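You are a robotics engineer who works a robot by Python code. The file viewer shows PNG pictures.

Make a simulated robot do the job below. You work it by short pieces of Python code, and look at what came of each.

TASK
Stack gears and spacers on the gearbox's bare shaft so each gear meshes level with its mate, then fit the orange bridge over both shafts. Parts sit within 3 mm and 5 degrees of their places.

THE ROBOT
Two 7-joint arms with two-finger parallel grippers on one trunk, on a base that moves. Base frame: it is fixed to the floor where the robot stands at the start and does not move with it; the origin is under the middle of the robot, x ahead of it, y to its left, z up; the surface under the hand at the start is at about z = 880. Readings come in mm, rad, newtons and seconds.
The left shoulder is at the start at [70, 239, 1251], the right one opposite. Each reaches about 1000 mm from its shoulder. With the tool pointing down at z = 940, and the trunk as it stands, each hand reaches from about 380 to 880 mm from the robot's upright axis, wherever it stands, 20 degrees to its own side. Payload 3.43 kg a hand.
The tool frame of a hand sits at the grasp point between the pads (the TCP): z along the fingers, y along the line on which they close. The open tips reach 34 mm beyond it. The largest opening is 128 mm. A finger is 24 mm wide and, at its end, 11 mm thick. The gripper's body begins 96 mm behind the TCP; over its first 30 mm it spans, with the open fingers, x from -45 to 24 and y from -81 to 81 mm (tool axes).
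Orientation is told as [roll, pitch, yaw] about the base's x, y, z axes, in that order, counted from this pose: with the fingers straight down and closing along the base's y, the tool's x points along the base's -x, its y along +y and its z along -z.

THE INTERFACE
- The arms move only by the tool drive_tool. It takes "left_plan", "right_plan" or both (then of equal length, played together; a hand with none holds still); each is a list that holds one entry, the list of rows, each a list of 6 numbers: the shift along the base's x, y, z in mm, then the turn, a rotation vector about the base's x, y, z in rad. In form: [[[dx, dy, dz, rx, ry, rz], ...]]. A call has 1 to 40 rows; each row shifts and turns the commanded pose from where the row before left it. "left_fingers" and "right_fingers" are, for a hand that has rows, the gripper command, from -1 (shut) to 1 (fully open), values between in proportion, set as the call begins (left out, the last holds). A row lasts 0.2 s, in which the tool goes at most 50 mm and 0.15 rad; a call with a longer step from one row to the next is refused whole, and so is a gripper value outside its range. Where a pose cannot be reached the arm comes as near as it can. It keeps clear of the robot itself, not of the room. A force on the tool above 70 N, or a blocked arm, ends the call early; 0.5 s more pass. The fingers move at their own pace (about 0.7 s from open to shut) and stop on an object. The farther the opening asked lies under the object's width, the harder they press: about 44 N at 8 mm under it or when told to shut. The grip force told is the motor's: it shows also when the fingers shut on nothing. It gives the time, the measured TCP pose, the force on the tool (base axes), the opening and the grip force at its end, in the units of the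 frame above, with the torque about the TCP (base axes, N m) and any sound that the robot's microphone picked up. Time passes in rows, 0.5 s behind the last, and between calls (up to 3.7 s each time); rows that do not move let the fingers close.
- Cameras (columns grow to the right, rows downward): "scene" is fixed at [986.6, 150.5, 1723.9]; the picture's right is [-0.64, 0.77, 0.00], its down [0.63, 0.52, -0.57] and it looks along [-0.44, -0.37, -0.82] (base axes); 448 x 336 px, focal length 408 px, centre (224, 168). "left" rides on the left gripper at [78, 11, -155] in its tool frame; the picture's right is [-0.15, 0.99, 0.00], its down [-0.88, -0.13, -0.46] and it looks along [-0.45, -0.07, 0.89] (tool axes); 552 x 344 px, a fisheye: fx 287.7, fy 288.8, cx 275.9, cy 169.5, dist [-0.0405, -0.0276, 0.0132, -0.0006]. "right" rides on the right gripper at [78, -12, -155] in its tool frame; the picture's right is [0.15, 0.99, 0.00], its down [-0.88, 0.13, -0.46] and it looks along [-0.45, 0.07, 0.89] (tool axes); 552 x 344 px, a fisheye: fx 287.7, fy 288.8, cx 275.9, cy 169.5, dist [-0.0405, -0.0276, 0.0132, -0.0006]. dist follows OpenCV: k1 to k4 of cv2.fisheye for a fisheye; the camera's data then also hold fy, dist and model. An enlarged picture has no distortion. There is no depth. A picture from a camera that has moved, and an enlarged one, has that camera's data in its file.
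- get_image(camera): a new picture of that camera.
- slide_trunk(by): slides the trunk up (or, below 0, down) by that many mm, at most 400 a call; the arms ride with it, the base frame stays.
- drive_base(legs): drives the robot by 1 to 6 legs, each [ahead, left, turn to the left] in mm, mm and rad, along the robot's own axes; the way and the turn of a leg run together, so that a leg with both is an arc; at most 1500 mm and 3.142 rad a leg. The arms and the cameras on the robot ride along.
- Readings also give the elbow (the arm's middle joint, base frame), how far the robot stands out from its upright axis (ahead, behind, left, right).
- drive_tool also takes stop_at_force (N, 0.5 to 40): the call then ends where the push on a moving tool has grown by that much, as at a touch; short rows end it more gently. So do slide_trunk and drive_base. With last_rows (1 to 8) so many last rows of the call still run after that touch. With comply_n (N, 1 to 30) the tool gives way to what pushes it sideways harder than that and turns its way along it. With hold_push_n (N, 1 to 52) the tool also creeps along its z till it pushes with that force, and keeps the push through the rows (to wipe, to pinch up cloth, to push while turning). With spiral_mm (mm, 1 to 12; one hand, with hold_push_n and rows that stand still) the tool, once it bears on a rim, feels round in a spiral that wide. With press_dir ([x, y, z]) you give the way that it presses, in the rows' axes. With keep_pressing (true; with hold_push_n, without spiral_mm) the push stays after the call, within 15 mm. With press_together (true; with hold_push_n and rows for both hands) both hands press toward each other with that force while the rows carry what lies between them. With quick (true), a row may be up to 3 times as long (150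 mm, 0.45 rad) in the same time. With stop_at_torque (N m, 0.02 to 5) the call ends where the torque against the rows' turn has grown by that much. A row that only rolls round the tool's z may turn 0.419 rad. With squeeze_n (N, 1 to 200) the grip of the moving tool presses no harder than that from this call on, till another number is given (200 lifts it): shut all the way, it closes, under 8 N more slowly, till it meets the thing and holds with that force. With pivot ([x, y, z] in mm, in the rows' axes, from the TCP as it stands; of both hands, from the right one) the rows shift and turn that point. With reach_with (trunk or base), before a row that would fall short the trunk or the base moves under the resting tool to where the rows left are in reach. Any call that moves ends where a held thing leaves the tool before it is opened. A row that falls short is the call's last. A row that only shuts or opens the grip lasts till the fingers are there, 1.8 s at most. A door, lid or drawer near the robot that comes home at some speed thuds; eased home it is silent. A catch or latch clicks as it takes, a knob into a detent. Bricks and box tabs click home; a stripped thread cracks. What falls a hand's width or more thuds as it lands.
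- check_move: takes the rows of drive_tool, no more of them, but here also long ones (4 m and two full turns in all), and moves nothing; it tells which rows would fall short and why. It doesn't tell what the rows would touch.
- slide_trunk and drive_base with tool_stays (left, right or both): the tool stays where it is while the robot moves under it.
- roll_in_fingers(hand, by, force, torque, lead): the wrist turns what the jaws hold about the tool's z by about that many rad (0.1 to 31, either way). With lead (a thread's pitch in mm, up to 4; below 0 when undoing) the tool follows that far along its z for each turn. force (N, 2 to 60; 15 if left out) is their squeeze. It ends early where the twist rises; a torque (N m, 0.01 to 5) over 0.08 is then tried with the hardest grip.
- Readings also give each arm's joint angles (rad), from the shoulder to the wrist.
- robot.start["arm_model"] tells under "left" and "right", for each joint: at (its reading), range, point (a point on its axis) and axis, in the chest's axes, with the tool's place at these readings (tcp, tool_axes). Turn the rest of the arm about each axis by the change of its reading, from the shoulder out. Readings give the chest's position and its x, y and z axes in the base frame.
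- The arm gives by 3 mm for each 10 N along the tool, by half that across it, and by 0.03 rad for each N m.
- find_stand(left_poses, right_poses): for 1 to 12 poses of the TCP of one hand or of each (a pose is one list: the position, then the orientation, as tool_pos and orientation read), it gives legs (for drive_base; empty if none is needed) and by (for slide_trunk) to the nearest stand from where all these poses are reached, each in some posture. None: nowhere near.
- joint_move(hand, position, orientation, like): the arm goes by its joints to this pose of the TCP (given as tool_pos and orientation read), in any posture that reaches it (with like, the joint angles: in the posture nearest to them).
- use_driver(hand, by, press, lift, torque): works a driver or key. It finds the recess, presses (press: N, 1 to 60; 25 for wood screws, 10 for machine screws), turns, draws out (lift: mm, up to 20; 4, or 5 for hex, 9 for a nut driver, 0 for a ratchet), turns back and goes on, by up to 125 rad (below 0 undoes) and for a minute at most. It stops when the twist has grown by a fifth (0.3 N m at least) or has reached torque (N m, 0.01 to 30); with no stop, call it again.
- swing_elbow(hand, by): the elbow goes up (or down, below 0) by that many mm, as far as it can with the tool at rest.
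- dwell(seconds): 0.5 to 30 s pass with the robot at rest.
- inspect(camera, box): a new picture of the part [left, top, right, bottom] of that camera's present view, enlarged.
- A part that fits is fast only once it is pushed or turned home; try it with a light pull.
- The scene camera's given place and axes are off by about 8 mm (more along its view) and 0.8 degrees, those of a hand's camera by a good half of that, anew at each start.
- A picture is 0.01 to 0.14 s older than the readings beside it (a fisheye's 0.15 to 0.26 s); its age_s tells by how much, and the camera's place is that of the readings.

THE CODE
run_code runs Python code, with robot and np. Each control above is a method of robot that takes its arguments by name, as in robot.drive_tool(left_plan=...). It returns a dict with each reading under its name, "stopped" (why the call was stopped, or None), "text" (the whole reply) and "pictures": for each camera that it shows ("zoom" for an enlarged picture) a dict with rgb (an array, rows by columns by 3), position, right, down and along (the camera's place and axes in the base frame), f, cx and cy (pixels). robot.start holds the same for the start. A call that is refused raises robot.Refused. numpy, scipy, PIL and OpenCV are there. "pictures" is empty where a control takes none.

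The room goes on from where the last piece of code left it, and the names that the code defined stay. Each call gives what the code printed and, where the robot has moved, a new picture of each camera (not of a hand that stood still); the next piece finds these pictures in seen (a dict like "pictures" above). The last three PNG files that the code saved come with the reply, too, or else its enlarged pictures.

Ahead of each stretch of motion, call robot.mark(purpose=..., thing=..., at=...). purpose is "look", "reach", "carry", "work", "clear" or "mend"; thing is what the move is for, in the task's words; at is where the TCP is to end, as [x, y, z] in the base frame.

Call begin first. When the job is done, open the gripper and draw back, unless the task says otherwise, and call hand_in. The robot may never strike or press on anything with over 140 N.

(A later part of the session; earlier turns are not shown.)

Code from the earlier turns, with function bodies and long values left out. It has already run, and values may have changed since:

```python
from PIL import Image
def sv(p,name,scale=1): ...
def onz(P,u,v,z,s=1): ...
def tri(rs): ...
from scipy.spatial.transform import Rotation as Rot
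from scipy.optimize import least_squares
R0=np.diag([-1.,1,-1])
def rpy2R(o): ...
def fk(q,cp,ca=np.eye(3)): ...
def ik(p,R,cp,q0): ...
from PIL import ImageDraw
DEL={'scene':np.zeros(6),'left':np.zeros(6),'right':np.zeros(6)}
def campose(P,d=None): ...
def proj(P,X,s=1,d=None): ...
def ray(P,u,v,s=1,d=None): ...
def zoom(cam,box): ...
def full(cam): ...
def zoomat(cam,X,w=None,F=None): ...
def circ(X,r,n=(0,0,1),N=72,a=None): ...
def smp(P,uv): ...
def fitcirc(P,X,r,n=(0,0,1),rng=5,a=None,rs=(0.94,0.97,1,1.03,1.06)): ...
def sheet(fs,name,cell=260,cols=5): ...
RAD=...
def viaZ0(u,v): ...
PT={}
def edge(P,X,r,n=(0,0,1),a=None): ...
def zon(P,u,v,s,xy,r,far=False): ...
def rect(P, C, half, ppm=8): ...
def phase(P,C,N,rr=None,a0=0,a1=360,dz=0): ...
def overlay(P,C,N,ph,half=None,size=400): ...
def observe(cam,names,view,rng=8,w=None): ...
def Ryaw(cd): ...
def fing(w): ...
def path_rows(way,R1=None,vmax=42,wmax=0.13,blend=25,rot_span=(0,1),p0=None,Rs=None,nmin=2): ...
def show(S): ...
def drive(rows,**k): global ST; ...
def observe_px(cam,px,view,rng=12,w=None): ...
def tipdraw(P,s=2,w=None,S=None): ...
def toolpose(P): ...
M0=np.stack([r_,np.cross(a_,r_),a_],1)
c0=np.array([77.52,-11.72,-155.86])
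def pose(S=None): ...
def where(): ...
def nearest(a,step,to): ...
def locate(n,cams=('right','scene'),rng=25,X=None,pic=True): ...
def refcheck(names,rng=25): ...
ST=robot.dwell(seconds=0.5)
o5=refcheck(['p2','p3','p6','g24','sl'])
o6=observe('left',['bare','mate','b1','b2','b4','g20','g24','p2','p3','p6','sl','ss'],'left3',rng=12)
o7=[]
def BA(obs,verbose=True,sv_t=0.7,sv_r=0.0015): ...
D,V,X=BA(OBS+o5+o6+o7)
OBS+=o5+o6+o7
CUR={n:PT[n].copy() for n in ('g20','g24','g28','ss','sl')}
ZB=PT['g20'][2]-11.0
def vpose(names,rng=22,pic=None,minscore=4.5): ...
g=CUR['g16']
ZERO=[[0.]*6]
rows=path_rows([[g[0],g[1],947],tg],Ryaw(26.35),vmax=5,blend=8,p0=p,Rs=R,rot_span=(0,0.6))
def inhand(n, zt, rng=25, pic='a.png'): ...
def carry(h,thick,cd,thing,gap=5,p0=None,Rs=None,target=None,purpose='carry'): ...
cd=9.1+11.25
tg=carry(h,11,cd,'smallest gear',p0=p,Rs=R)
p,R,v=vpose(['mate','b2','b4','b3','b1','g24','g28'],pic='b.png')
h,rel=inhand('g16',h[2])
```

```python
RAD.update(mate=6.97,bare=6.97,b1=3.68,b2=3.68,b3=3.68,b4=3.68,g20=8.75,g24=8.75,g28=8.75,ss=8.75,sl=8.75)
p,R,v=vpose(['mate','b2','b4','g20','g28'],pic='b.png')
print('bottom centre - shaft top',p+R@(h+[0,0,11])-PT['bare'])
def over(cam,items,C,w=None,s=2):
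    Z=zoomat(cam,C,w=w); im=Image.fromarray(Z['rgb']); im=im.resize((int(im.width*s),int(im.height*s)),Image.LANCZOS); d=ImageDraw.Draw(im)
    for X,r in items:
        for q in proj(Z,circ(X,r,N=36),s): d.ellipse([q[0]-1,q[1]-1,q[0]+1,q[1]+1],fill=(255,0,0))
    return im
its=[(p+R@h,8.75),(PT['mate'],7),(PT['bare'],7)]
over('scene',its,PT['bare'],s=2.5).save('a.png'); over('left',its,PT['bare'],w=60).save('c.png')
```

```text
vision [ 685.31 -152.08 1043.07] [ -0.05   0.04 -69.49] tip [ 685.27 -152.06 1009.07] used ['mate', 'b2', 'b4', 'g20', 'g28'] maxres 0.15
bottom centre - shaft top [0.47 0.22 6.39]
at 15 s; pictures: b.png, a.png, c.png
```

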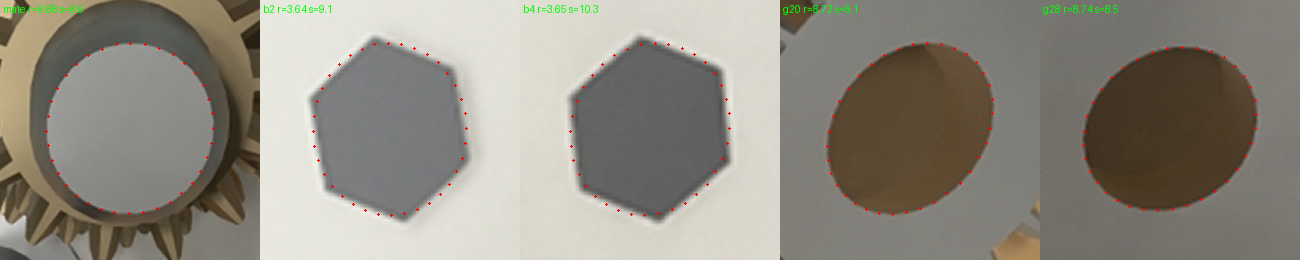

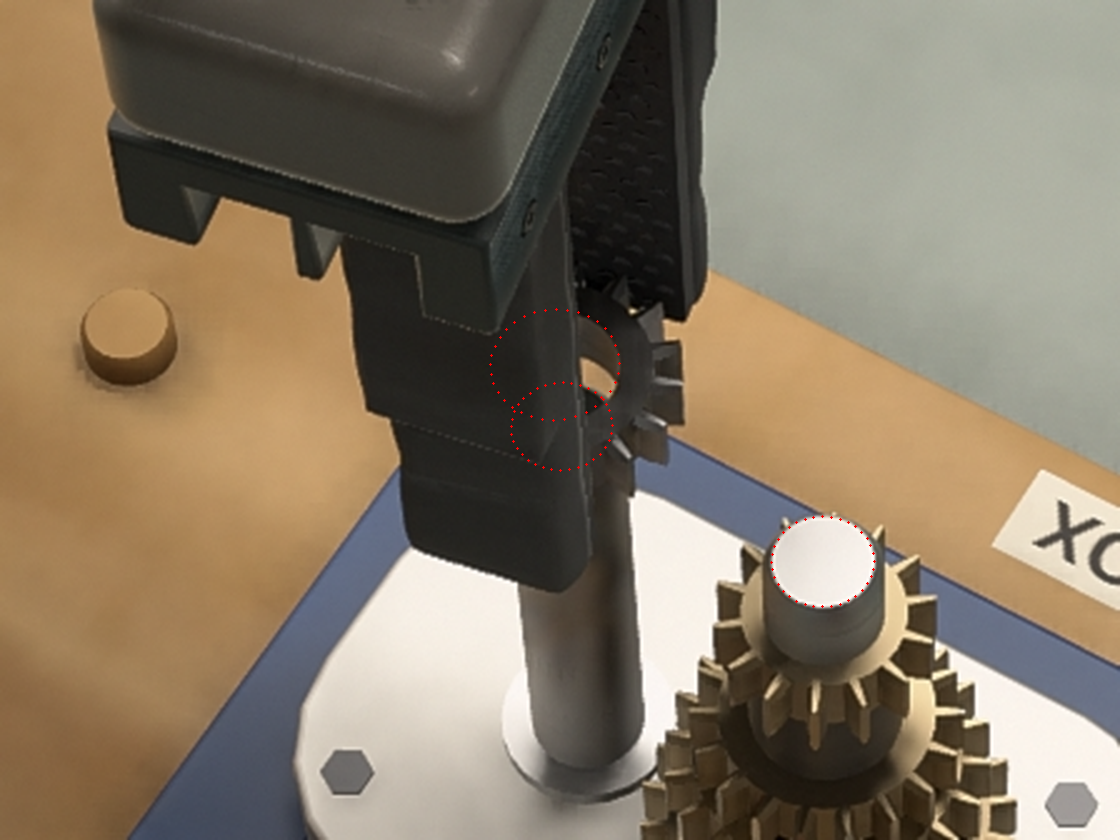

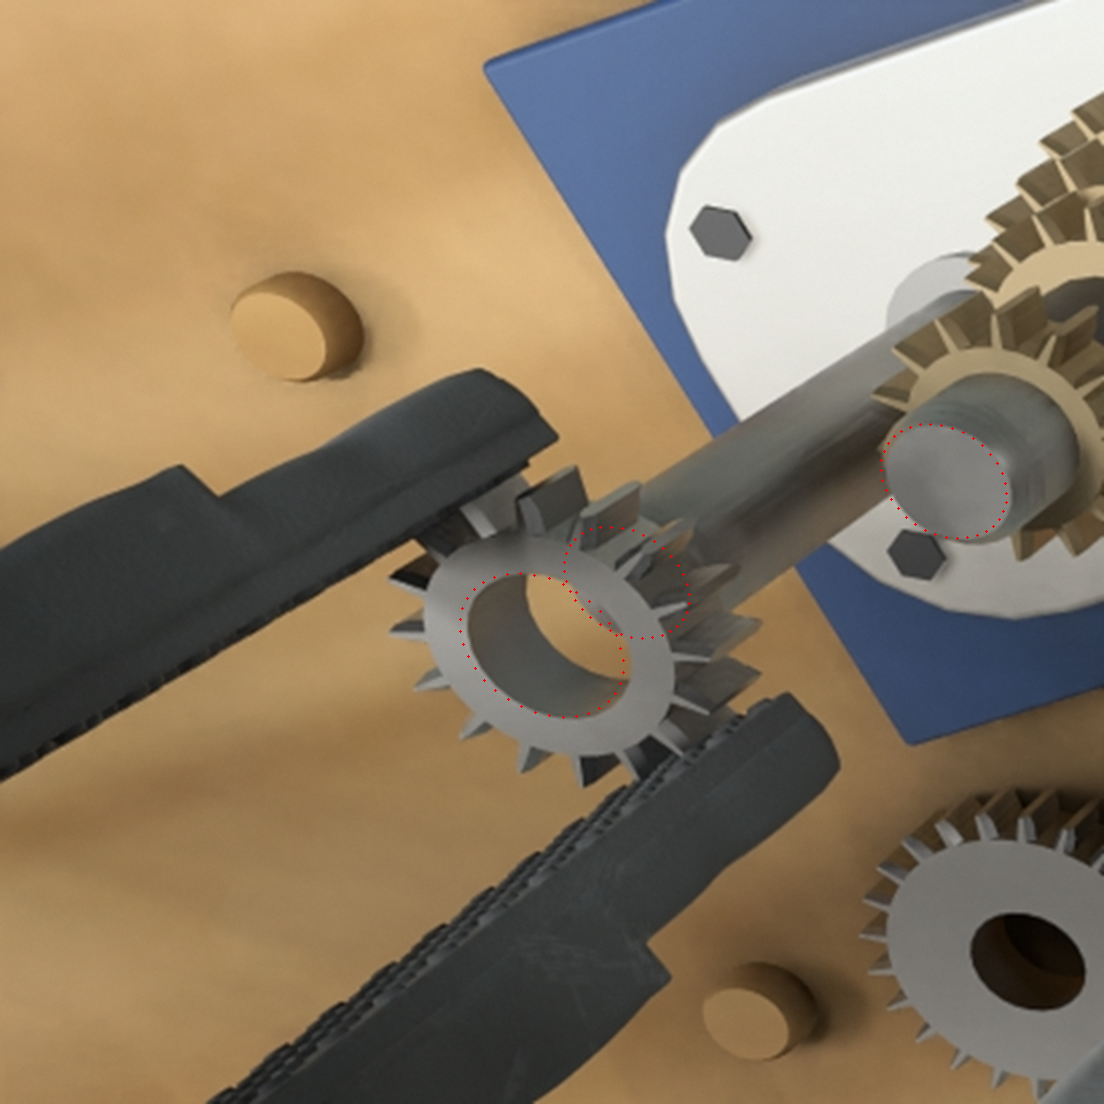

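```python
ZT=PT['bare'][2]
def insert(p,R,h,thick,seat,thing,force=8,extra=1.5,dyaw=0,target=None):
    e=p+R@(h+[0,0,thick])-(PT['bare'] if target is None else target); dz=e[2]+ZT-seat+extra
    rows=[[-e[0],-e[1],-2.5,0,0,np.radians(dyaw)]]; rem=dz-2.5-5
    n=int(np.ceil(rem/5)); rows+=[[0,0,-rem/n,0,0,0]]*n+[[0,0,-3,0,0,0],[0,0,-2,0,0,0]]
    at=[float(p[0]-e[0]),float(p[1]-e[1]),float(p[2]-dz+extra)]; print('seat tcp',at)
    robot.mark(purpose='carry',thing=thing,at=at)
    drive([[float(x) for x in r] for r in rows]+ZERO*2,stop_at_force=force)
insert(p,R,h,11,ZT-86,'smallest gear'); where()
p,R,v=vpose(['mate','bare','b2','b4','g20','g28'],pic='b.png')
print('bottom centre - shaft top',p+R@(h+[0,0,11])-PT['bare'])
its=[(p+R@h,13.5),(PT['mate'],7),(PT['bare'],7)]
over('scene',its,p+R@h,s=2.5).save('a.png'); over('left',its,p+R@h,w=60).save('c.png')
```

```text
seat tcp [684.8411794211196, -152.29223560167335, 950.685183792145]
pos [685.4, -152.3, 950.2] rpy [  0.06   0.   -69.44] F [-0.4, -1.3, 6.6] T [-0.03, 0.08, 0.01] w 33.7 g 21.4 stop None
   right_mean force: [0.36, -1.01, 6.55]
   right joints allow a turn about the tool's z of: [3.665, -2.269]
settled [ 684.28 -153.11  950.31] [  0.14  -0.03 -69.45] tip [ 684.36 -153.1   916.31]
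vision [ 684.96 -151.89  951.11] [  0.12  -0.06 -69.47] tip [ 685.04 -151.9   917.11] used ['bare', 'b2', 'b4', 'g20', 'g28'] maxres 0.09
bottom centre - shaft top [  0.24   0.38 -85.57]
at 20 s; pictures: scene, right, b.png, a.png, c.png
```

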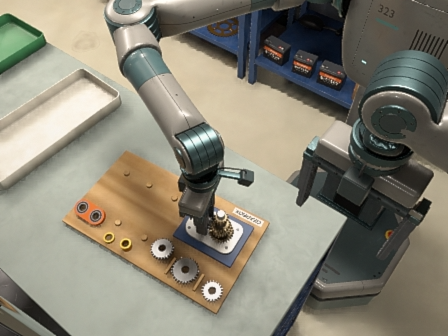

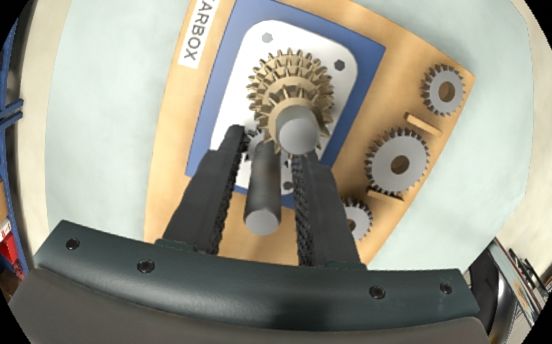

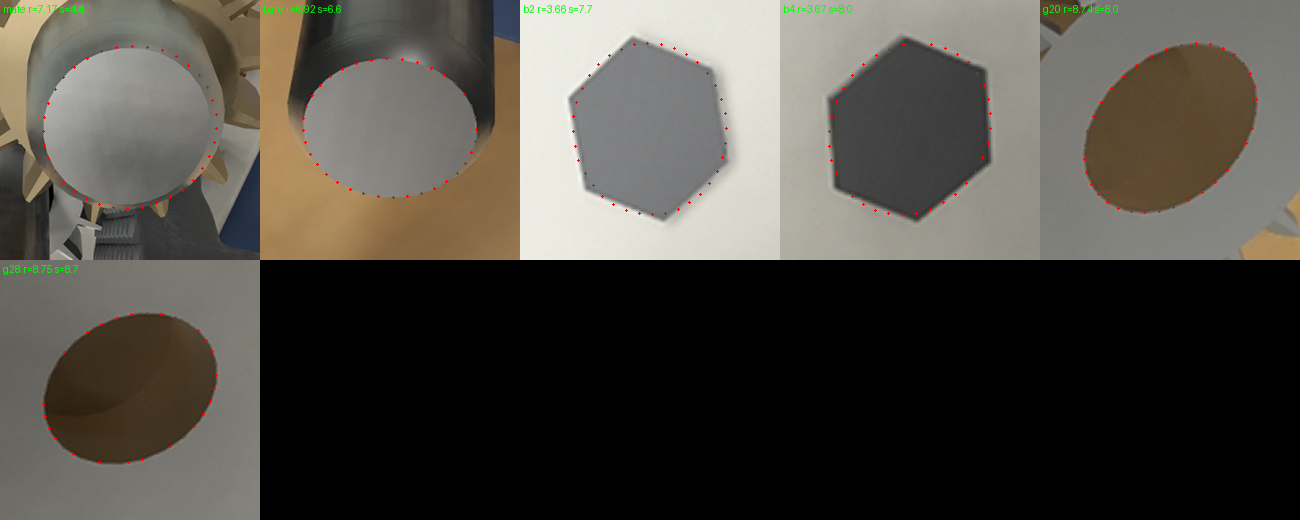

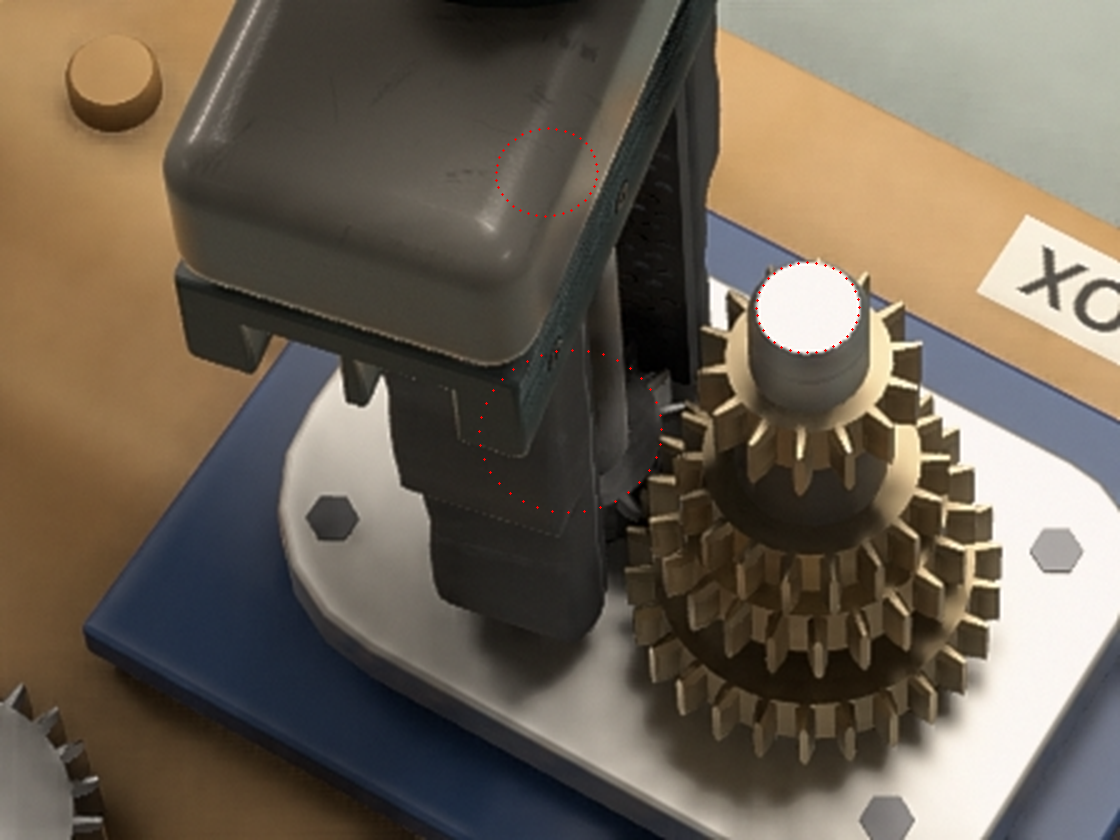

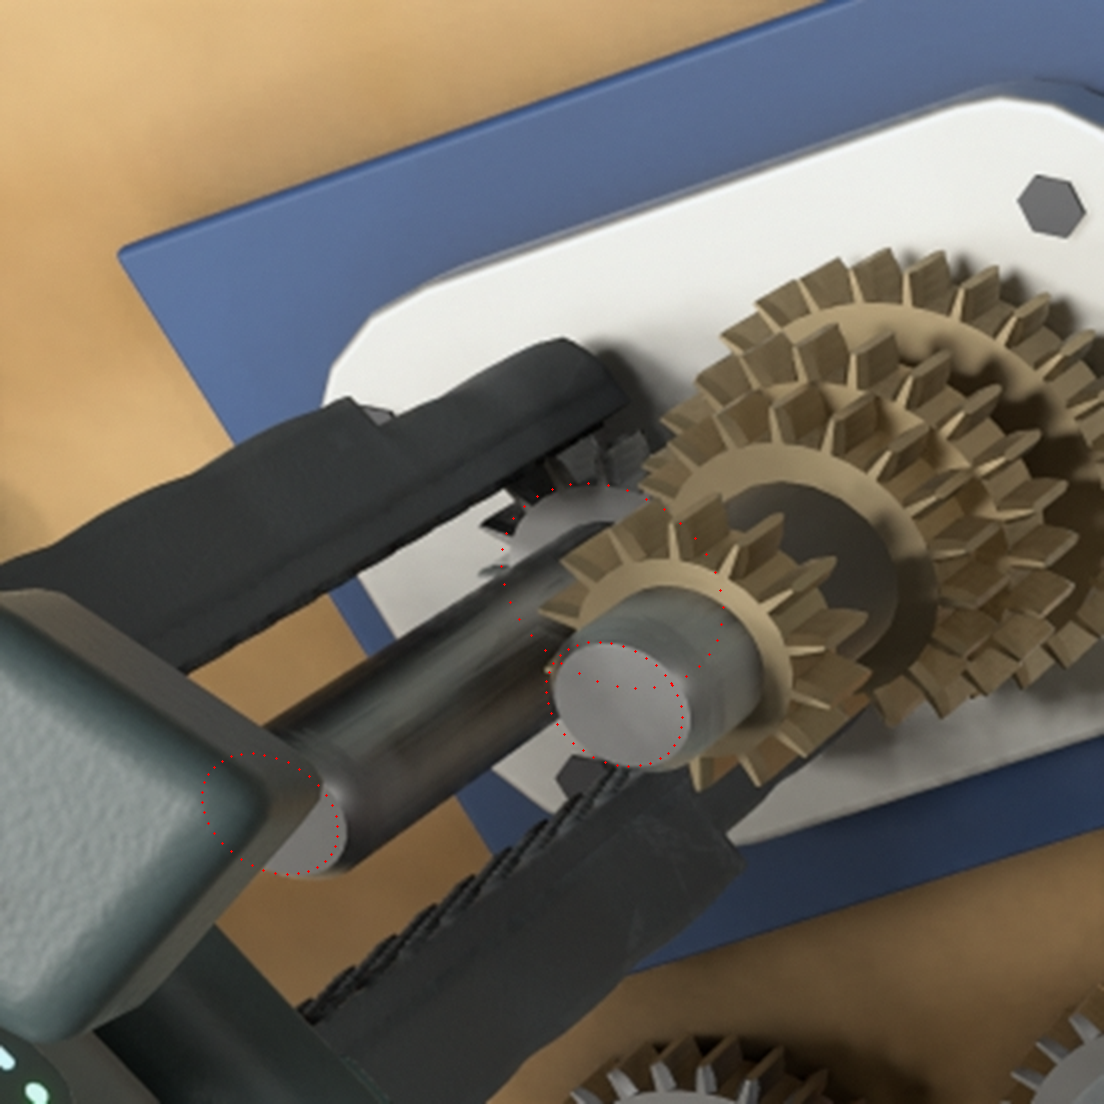

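```python
def release(p,w,thing,sag=1.8):
    top=ZT+34+14; at=[float(p[0]),float(p[1]),float(top)]
    rows=path_rows([at],p0=p-[0,0,sag],vmax=32)
    robot.mark(purpose='clear',thing=thing,at=at); drive(ZERO+rows,right_fingers=fing(w)); return np.array(at)
def hover(n,cd,w,thing,p0,Rs,clear=12):
    g=CUR[n]; tg=np.array([g[0],g[1],g[2]+34+clear]); d=tg-p0; L=np.linalg.norm(d[:2])
    way=[np.r_[p0[:2]+d[:2]*min(1,95/L),p0[2]+3],tg+[0,0,35],tg]
    rows=path_rows(way,Ryaw(cd),vmax=38,blend=35,p0=p0,Rs=Rs)
    robot.mark(purpose='reach',thing=thing,at=[float(x) for x in tg]); print('target',tg,len(rows))
    drive(rows+ZERO*2,right_fingers=fing(w))
p1=release(p,42,'smallest gear')
o=locate('ss',cams=('scene',))
if np.linalg.norm(o[0][1]['X']-CUR['ss'])<2 and not ST['stopped']:
    hover('ss',9.1,35,'short spacer',p1,R)
    p,R,v=vpose(['p2','p3','p6','g24','sl'],pic='b.png')
    o=locate('ss')
    print('ss by hand cam',onz(o[0][1]['P'],*o[0][1]['uv'],CUR['ss'][2]))
over('scene',[(PT['bare']-[0,0,74.7],13.5),(PT['mate']-[0,0,74.7],23.5)],PT['bare']+[0,20,-50],s=2.5).save('c.png')
```

```text
pos [682.2, -152.1, 1047.9] rpy [ -0.06   0.   -69.44] F [-0.7, -0.4, -0.3] T [-0.03, -0.02, -0.03] w 42.0 g 0.0 stop None
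   right joints allow a turn about the tool's z of: [3.665, -2.269]
ss scene [ 841.43 -302.96  900.23] r 8.69 score 12.3 None
target [ 841.45 -303.07  946.23] 10
pos [840.6, -305.1, 944.4] rpy [  0.11   0.06 -80.67] F [-0.5, 0.7, 0.4] T [-0.04, 0.02, 0.02] w 36.7 g 0.1 stop None
   right_mean force: [0.08, 0.33, 0.26]
   right joints allow a turn about the tool's z of: [4.189, -1.745]
vision [ 840.5  -303.41  945.88] [  0.12   0.04 -80.73] tip [ 840.57 -303.37  911.88] used ['p2', 'p3', 'p6', 'sl'] maxres 0.13
ss right [ 841.17 -304.37  900.23] r 8.71 score 8.5 None
ss scene [ 841.43 -302.97  900.23] r 8.68 score 11.0 None
ss by hand cam [ 841.17 -304.37  900.23]
at 26 s; pictures: scene, right, b.png, a.png, c.png
```

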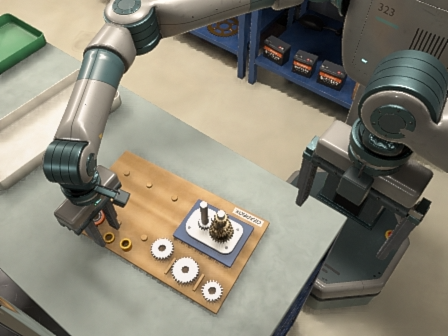

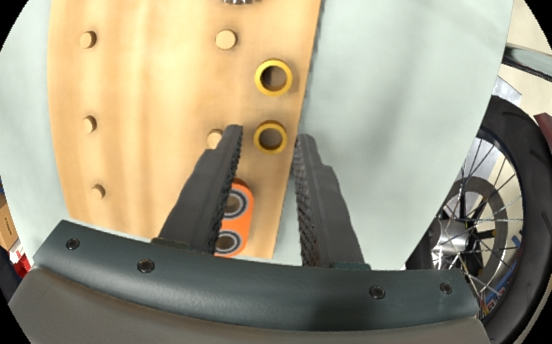

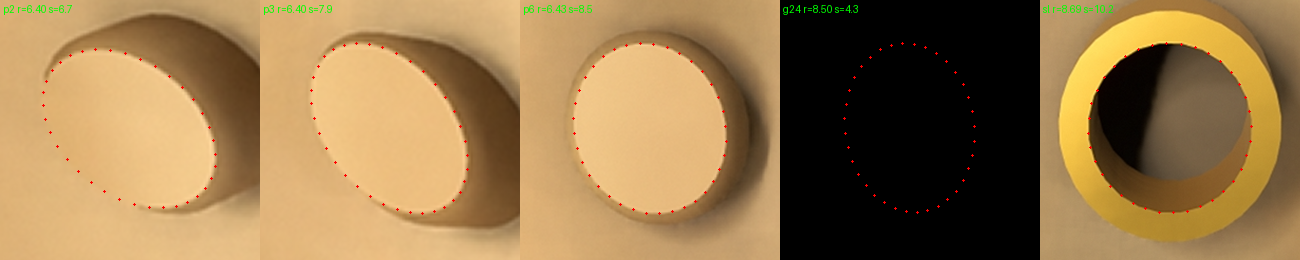

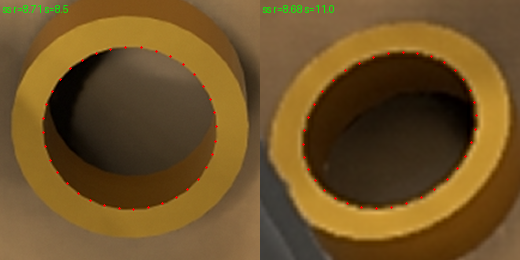

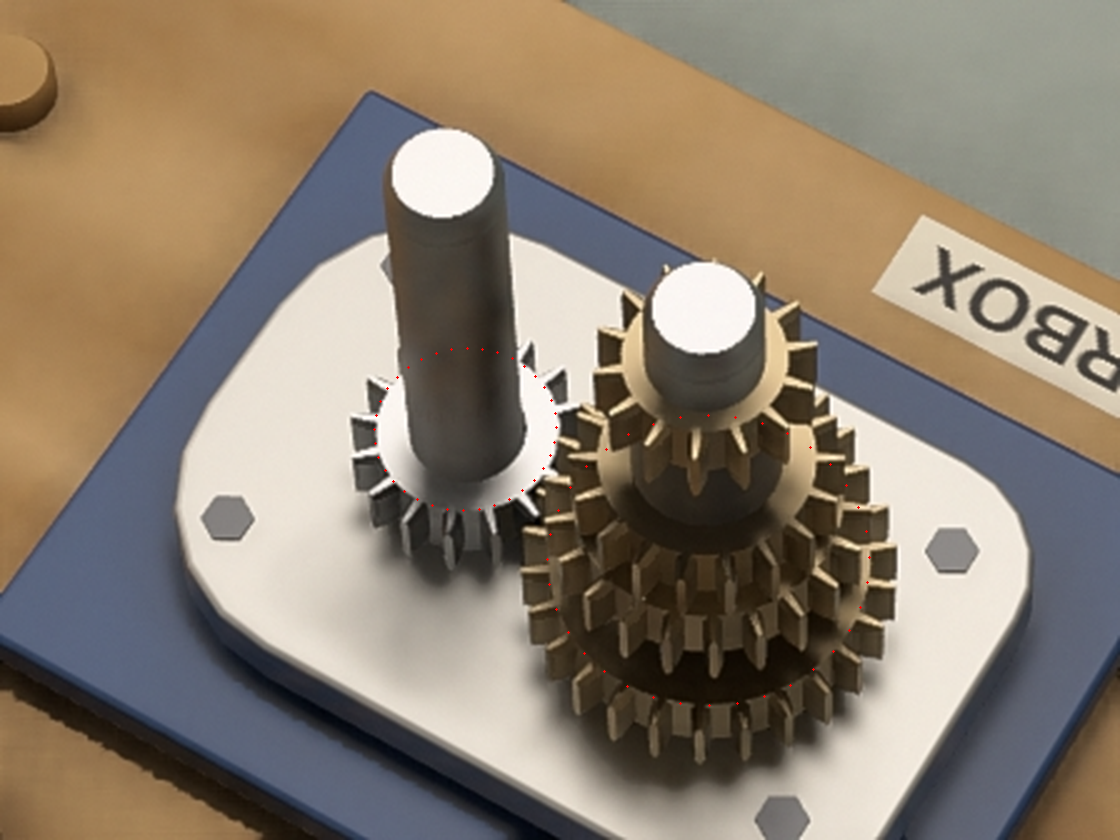

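```python
def grasp(n,thing,p,R,refs,above=1.6,R1=None,sq=25):
    g=CUR[n]; tg=np.array([g[0],g[1],ZB+34+above]); R1=R if R1 is None else R1
    tg[:2]-=(R1[:,2]*30)[:2]
    rows=path_rows([np.r_[tg[:2],p[2]-7],tg],R1,vmax=5,blend=3,p0=p,Rs=R,rot_span=(0,0.5))
    robot.mark(purpose='reach',thing=thing,at=[float(x) for x in tg]); drive(rows,stop_at_force=5)
    if ST['stopped']: raise RuntimeError('stopped')
    hh,rel=inhand(n,tg[2]-g[2])
    if np.linalg.norm(hh[:2])>2.5: raise RuntimeError('off centre')
    drive(ZERO,right_fingers=-1,squeeze_n=sq)
    p,R,v=vpose(refs); hh,rel=inhand(n,p[2]-g[2]); return p,R,hh,rel
p,R,h,rel=grasp('ss','short spacer',p,R,['p2','p3','p6','sl'])
```

```text
pos [842.3, -305.6, 925.6] rpy [  0.11   0.06 -80.67] F [-1.0, 0.4, 0.7] T [-0.02, 0.01, 0.0] w 36.7 g 0.7 stop None
   right joints allow a turn about the tool's z of: [4.189, -1.745]
in hand [ 1.44 -0.54 26.76] r 8.81 score 8.6
pos [842.1, -305.2, 925.6] rpy [  0.     0.11 -80.67] F [-0.1, 0.0, 0.5] T [0.0, 0.0, -0.02] w 22.7 g 21.4 stop None
   right_mean force: [-0.19, 0.01, 0.59]
   right joints allow a turn about the tool's z of: [4.189, -1.745]
vision [ 842.47 -303.32  926.18] [ -0.07   0.12 -80.72] tip [ 842.42 -303.26  892.18] used ['p2', 'p3', 'p6', 'sl'] maxres 0.07
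in hand [ 0.45 -0.02 25.95] r 8.81 score 8.3
at 28 s; pictures: scene, right, a.png
```

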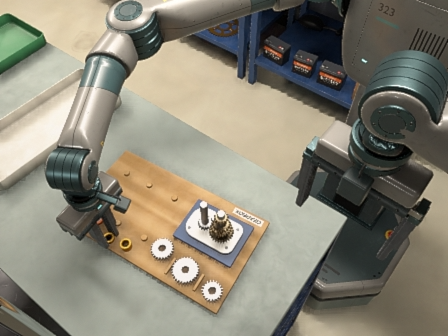

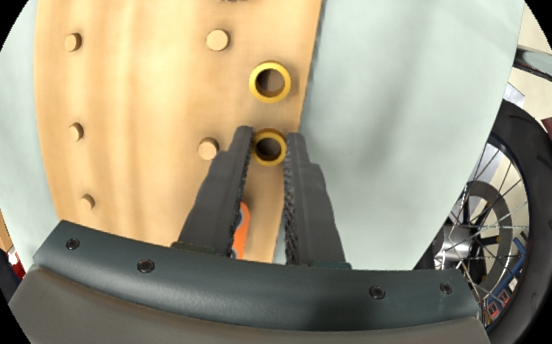

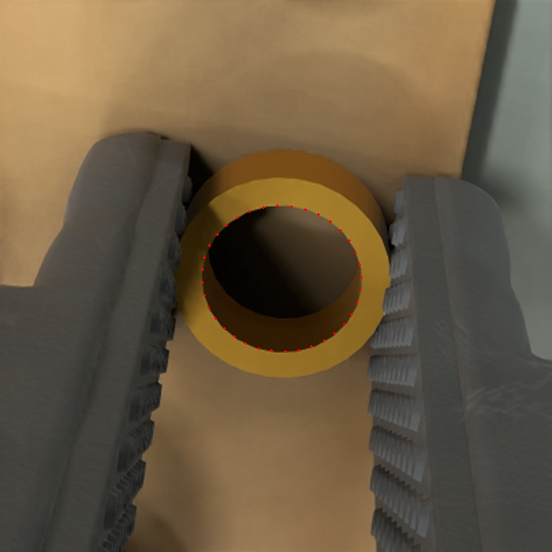

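```python
def carry(h,thick,cd,thing,gap=5,p0=None,Rs=None,target=None,purpose='carry'):
    R1=Ryaw(cd); b=PT['bare'] if target is None else target
    tg=b+[0,0,gap]-R1@(h+[0,0,thick]); zc=tg[2]+20; d=p0[:2]-tg[:2]; L=np.linalg.norm(d)
    rows=path_rows([p0+[0,0,55],np.r_[tg[:2]+d*min(1,95/L),zc],[tg[0],tg[1],zc],tg],R1,vmax=36,blend=35,p0=p0,Rs=Rs,rot_span=(0.12,0.85))
    robot.mark(purpose=purpose,thing=thing,at=[float(x) for x in tg]); print('target',tg,len(rows))
    drive(rows+ZERO*2); return tg
tg=carry(h,9,9.1,'short spacer',p0=p,Rs=R)
p,R,v=vpose(['mate','b2','b4','g20','g28'],pic='b.png')
h,rel=inhand('ss',h[2])
print('bottom centre - shaft top',p+R@(h+[0,0,9])-PT['bare'])
```

```text
target [ 685.01 -153.1  1040.95] 11
pos [685.3, -152.7, 1041.5] rpy [ -0.06  -0.34 -81.25] F [-0.3, 0.6, 0.0] T [-0.01, 0.0, -0.03] w 22.7 g 22.0 stop None
   right_mean force: [0.08, 0.14, -0.05]
   right joints allow a turn about the tool's z of: [3.491, -2.443]
vision [ 685.76 -152.13 1042.84] [ -0.21  -0.36 -81.23] tip [ 685.67 -152.36 1008.84] used ['mate', 'b2', 'b4', 'g20', 'g28'] maxres 0.17
in hand [ 0.49 -0.04 25.95] r 8.81 score 7.6
bottom centre - shaft top [0.64 0.76 6.88]
at 31 s; pictures: scene, right, b.png, a.png
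```

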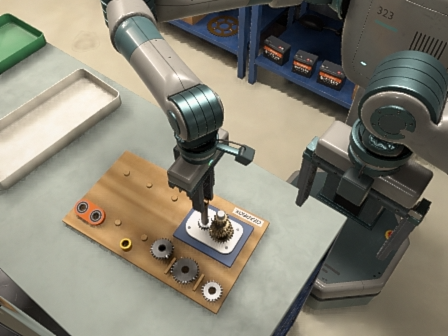

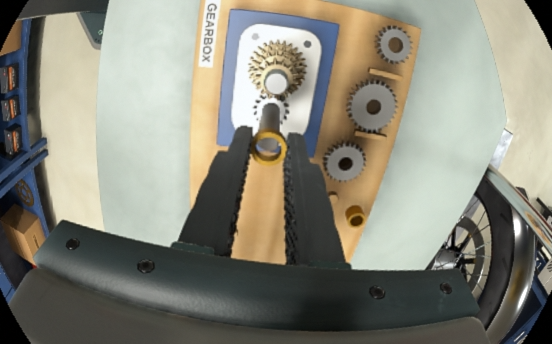

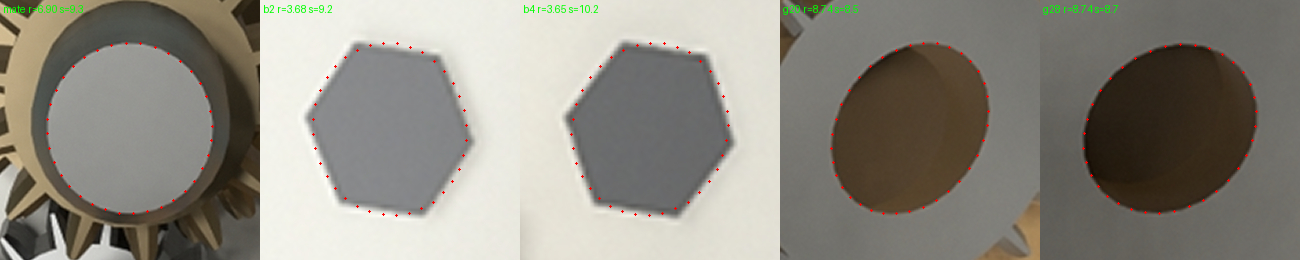

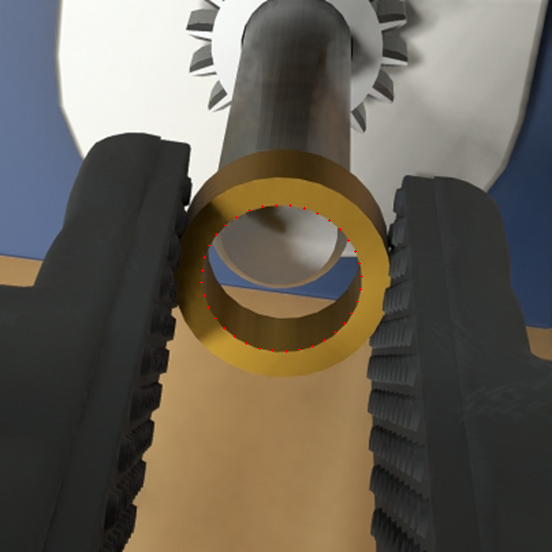

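```python
insert(p,R,h,9,ZT-74.7,'short spacer',extra=0.5,force=7)
p,R,v=vpose(['bare','b2','b4','g20','g28'],pic='b.png')
print('bottom centre - shaft top',p+R@(h+[0,0,9])-PT['bare'])
over('scene',[(p+R@h,12.2)],p+R@h,s=2.5).save('c.png')
o=locate('g20',cams=('scene','right'))
```

```text
seat tcp [685.1179546594817, -152.89699137962228, 961.2516621434718]
pos [683.4, -153.8, 960.6] rpy [  0.06  -0.34 -81.36] F [0.5, -0.4, 5.0] T [0.0, -0.01, 0.01] w 22.7 g 21.4 stop None
   right_mean force: [1.57, -0.73, 4.95]
   right joints allow a turn about the tool's z of: [3.491, -2.443]
vision [ 684.49 -152.96  961.16] [ -0.01  -0.25 -81.22] tip [ 684.51 -153.11  927.16] used ['bare', 'b2', 'b4', 'g20', 'g28'] maxres 0.09
bottom centre - shaft top [ -0.52   0.02 -74.79]
g20 scene [786.64 -46.04 902.39] r 8.66 score 14.6 (np.float64(15.72), np.float64(32.3))
g20 right [785.9  -47.97 902.39] r 8.73 score 7.9 (np.float64(15.74), np.float64(11.2))
at 35 s; pictures: scene, right, b.png, c.png, a.png
```

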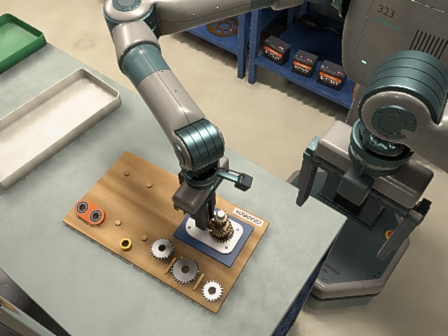

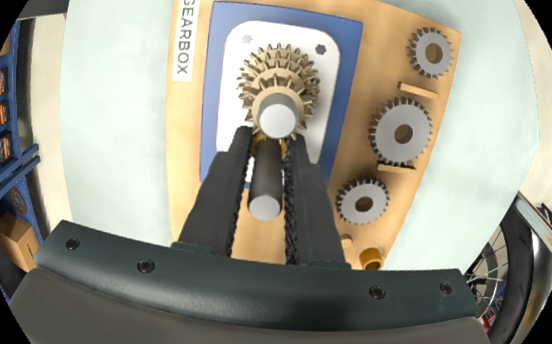

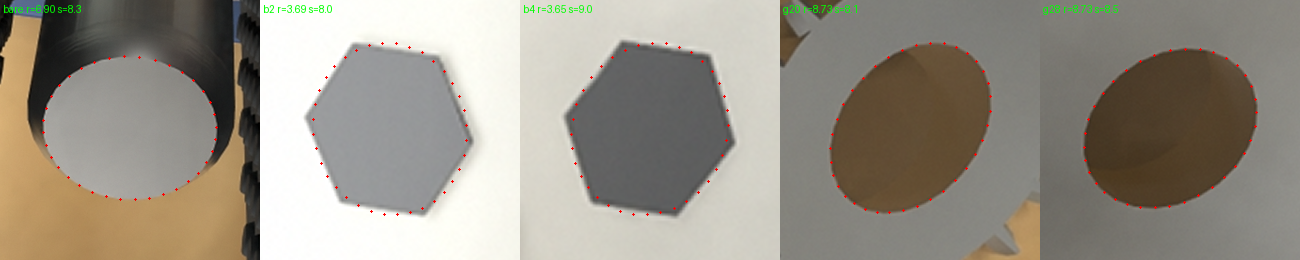

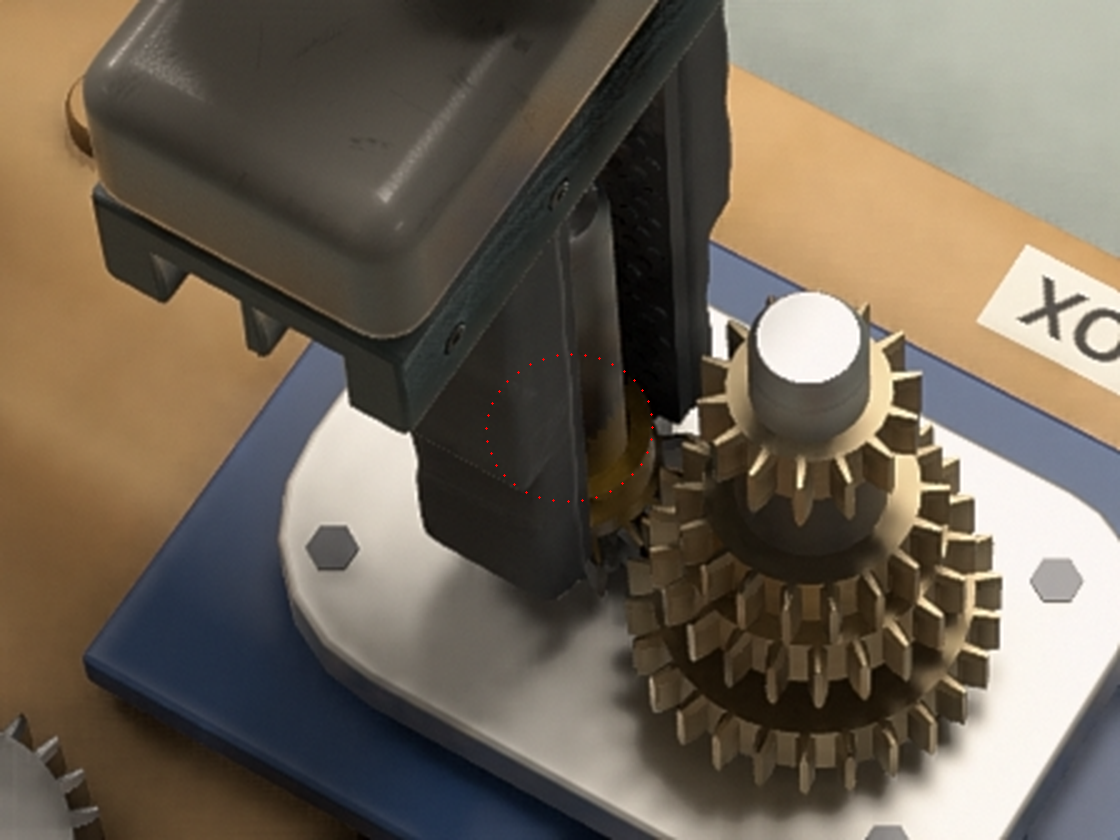

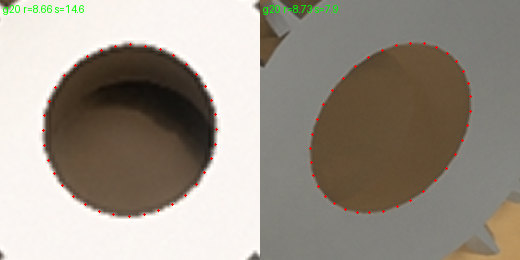

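```python
def release(p,w,thing,sag=1.0):
    top=ZT+34+14; at=[float(p[0]),float(p[1]),float(top)]
    rows=path_rows([at],p0=p,vmax=32)
    robot.mark(purpose='clear',thing=thing,at=at); drive([[0,0,sag,0,0,0]]+ZERO*2+rows,right_fingers=fing(w)); return np.array(at)
def hover(n,cd,w,thing,p0,Rs,clear=12,bow=(0,0)):
    g=CUR[n]; tg=np.array([g[0],g[1],g[2]+34+clear]); d=tg-p0; L=np.linalg.norm(d[:2])
    way=[np.r_[p0[:2]+d[:2]*min(1,95/L)+bow,p0[2]+3],tg+[0,0,35],tg]
    rows=path_rows(way,Ryaw(cd),vmax=38,blend=35,p0=p0,Rs=Rs)
    t=robot.check_move(right_plan=[rows])['text']
    if 'every row is in reach' not in t: raise RuntimeError(t)
    robot.mark(purpose='reach',thing=thing,at=[float(x) for x in tg]); print('target',tg,len(rows))
    drive(rows+ZERO*2,right_fingers=fing(w))
p1=release(p,36,'short spacer')
hover('g20',6.7,57,'20-tooth gear',p1,R,bow=(15,-15))
p,R,v=vpose(['mate','b2','b4','g20','g28'],pic='b.png')
o=locate('g20')
over('left',[(PT['bare']-[0,0,65.8],12.2),(PT['mate'],7)],PT['bare']+[0,20,-50],w=60).save('c.png')
```

```text
pos [683.2, -153.6, 1047.1] rpy [  0.06  -0.34 -81.25] F [0.6, -0.1, -0.3] T [0.0, 0.03, 0.03] w 36.7 g 0.0 stop None
   right joints allow a turn about the tool's z of: [3.491, -2.443]
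target [786.67 -45.94 948.39] 8
pos [785.1, -50.3, 946.7] rpy [  0.4   -0.06 -83.14] F [-0.4, 0.2, 0.1] T [-0.01, 0.03, -0.02] w 56.7 g 0.1 stop None
   right_mean force: [0.05, 0.0, 0.05]
   right joints allow a turn about the tool's z of: [3.665, -2.269]
vision [785.13 -47.51 947.04] [  0.21  -0.03 -83.07] tip [785.25 -47.52 913.04] used ['g20', 'g28'] maxres 0.07
g20 right [785.5  -48.07 902.39] r 8.76 score 11.1 (np.float64(15.75), np.float64(16.4))
g20 scene [786.63 -46.02 902.39] r 8.67 score 13.3 (np.float64(14.92), np.float64(8.2))
at 40 s; pictures: scene, right, b.png, a.png, c.png
```

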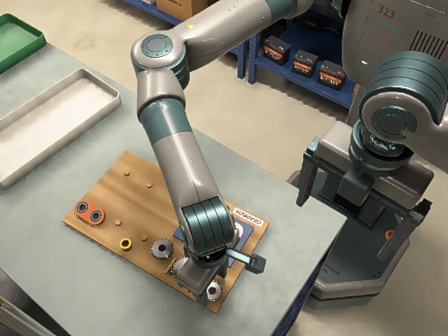

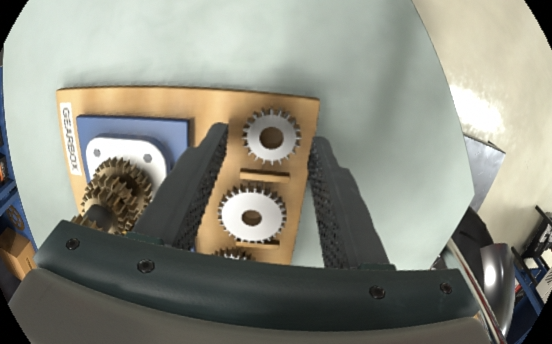

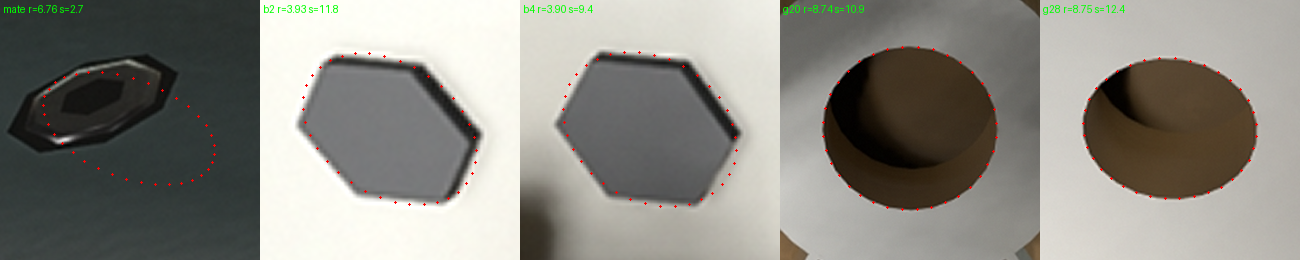

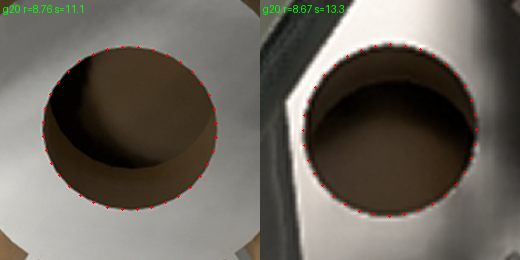

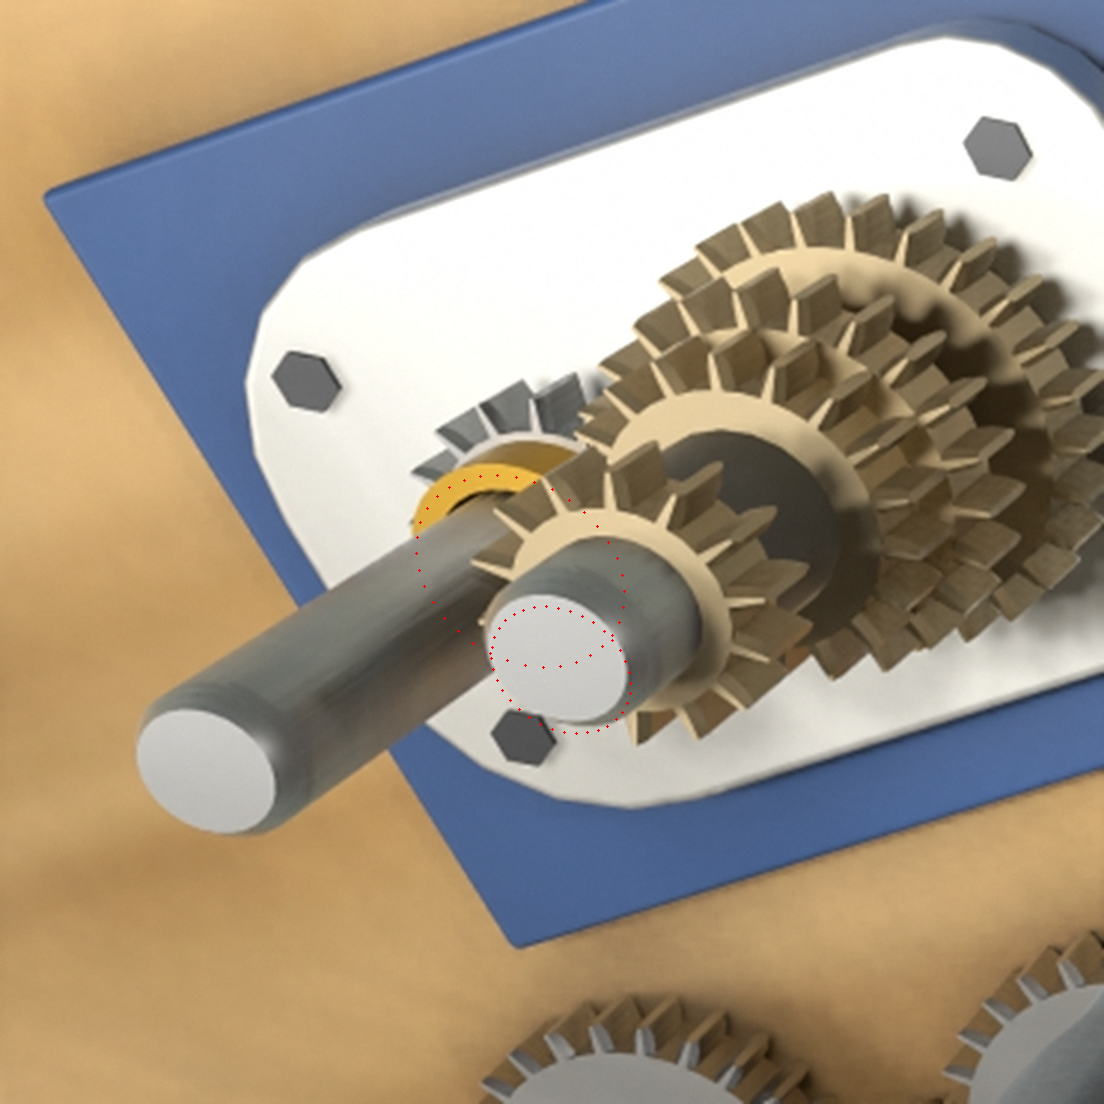

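```python
def vpose(names,rng=22,pic=None,minscore=4.5):
    oo=observe('right',names,'tmp',rng=rng)
    if pic: sheet(oo,pic)
    good=[(n,f) for n,f in oo if f['score']>minscore and abs(f['s']-1)<(0.09 if n in('b1','b2','b3','b4') else 0.04)]
    P=oo[0][1]['P']
    def res(v):
        r=[]
        for n,f in good: r+=list((proj(f['P'],PT[n],d=DEL['right']+v)[0]-f['uv'])/f['P']['f']*np.linalg.norm(PT[n]-P['position'])/0.12)
        return np.r_[r,v[:3]/2,v[3:]/0.0015]
    s=least_squares(res,np.zeros(6),x_scale=[1,1,1,.002,.002,.002],loss='soft_l1',f_scale=2)
    o,M=campose(P,s.x); R=M@M0.T; p=o-R@c0
    print('vision',p,np.degrees(Rot.from_matrix(R@R0).as_euler('xyz')),'tip',p+34*R[:,2],'used',[n for n,_ in good],'maxres',round(np.abs(s.fun[:-6]).max()*.12,2) if good else None)
    return p,R,s.x
p,R,v=vpose(['b2','b4','g20','g28'])
p,R,h,rel=grasp('g20','20-tooth gear',p,R,['b2','b4','g28'],above=2,R1=Ryaw(6.7))
assert 39<ST['right_width']<44 and abs(rel-9)<2
tg=carry(h,11,0.1,'20-tooth gear',p0=p,Rs=R)
p,R,v=vpose(['mate','b2','b4','g24','g28'],pic='b.png')
h,rel=inhand('g20',h[2])
print('bottom centre - shaft top',p+R@(h+[0,0,11])-PT['bare'])
Zs=zoomat('scene',PT['mate']-[0,0,30]); print('mate phase',phase(Zs,PT['mate']-[0,0,14.8],14))
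```

```text
vision [785.14 -47.67 946.68] [  0.26  -0.05 -83.11] tip [785.3  -47.68 912.68] used ['b2', 'b4', 'g20', 'g28'] maxres 0.07
pos [787.5, -47.0, 927.3] rpy [ -0.17   0.29 -83.14] F [-0.1, 0.3, 0.7] T [-0.02, 0.02, 0.0] w 56.7 g 0.0 stop None
   right joints allow a turn about the tool's z of: [3.665, -2.269]
tooth rel 8.75 half pitch 9.0 15.3
in hand [-0.31 -1.51 25.  ] r 8.75 score 11.1
pos [787.4, -47.5, 927.1] rpy [ -0.29   0.34 -83.42] F [-0.5, 0.2, 1.0] T [0.0, -0.02, 0.0] w 41.8 g 25.1 stop None
   right_mean force: [0.16, 0.02, 0.2]
   right joints allow a turn about the tool's z of: [3.665, -2.269]
vision [787.95 -45.36 927.06] [ -0.22   0.29 -83.38] tip [787.8  -45.2  893.06] used ['b2', 'b4', 'g28'] maxres 0.05
tooth rel 8.9 half pitch 9.0 14.4
in hand [-0.35 -0.02 24.67] r 8.8 score 10.2
target [ 684.93 -152.3  1041.67] 10
pos [685.7, -154.1, 1043.1] rpy [ -0.06  -0.17 -90.07] F [0.0, -0.1, -1.4] T [0.0, -0.01, 0.03] w 41.8 g 26.2 stop None
   right_mean force: [0.15, 0.08, -0.79]
   right joints allow a turn about the tool's z of: [3.316, -2.618]
vision [ 685.15 -154.71 1042.96] [ -0.15  -0.27 -90.04] tip [ 685.06 -154.87 1008.96] used ['mate', 'b2', 'b4', 'g24', 'g28'] maxres 0.09
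tooth rel 9.18 half pitch 9.0 7.5
in hand [-0.33 -0.03 24.67] r 8.81 score 8.6
bottom centre - shaft top [ 0.11 -2.56  6.29]
mate phase (np.float64(10.17), np.float64(4.5))
at 46 s; pictures: scene, right, b.png, a.png
```

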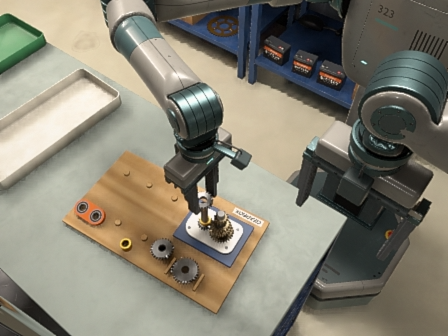

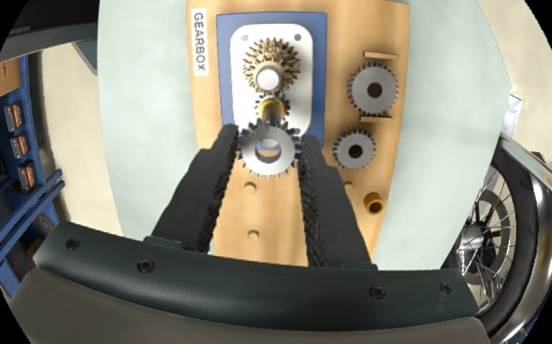

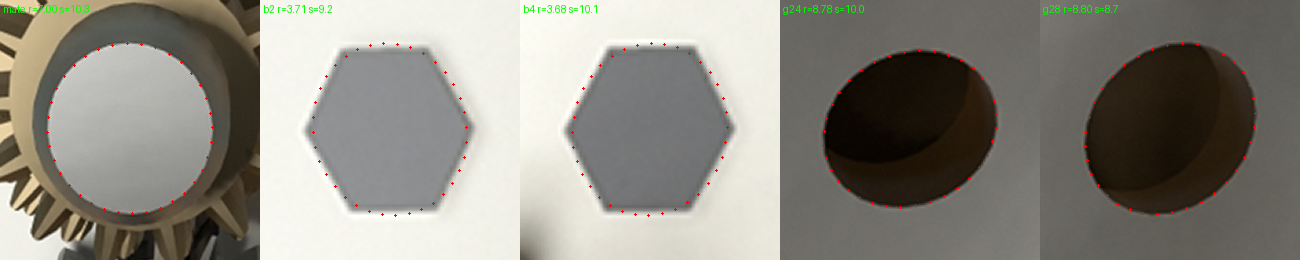

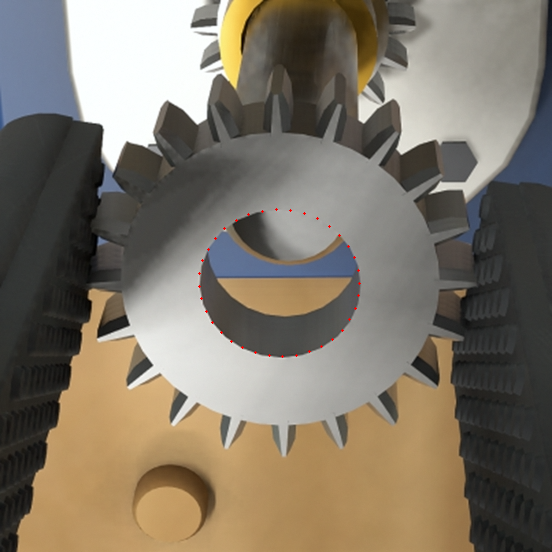

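```python
def matephase(v):
    Z=zoomat('right',PT['mate']-[0,0,30]); old=DEL['right'].copy(); DEL['right']=old+v
    r=[phase(Z,PT['mate']-[0,0,dz],N,a0=-10,a1=190) for N,dz in ((14,14.8),(18,43.8),(22,54.8))]; DEL['right']=old; print('mate phases',r); return r[0][0]
mp=matephase(v); assert abs(mp-9.1)<1.5
insert(p,R,h,11,ZT-65.7,'20-tooth gear',extra=0.7,force=7)
p,R,v=vpose(['bare','b2','b4','g24','g28'],pic='b.png')
print('bottom centre - shaft top',p+R@(h+[0,0,11])-PT['bare'])
over('scene',[(p+R@h,17.5)],p+R@h,s=2.5).save('c.png')
o=locate('g24',cams=('scene',))
```

```text
mate phases [(np.float64(14.97), np.float64(10.3)), (np.float64(12.32), np.float64(11.2)), (np.float64(12.72), np.float64(5.7))]
Traceback (most recent call last):
  File "code38", line 5, in <module>
    mp=matephase(v); assert abs(mp-9.1)<1.5
                            ^^^^^^^^^^^^^^^
AssertionError
at 46 s; pictures: 331_zoom.png
```

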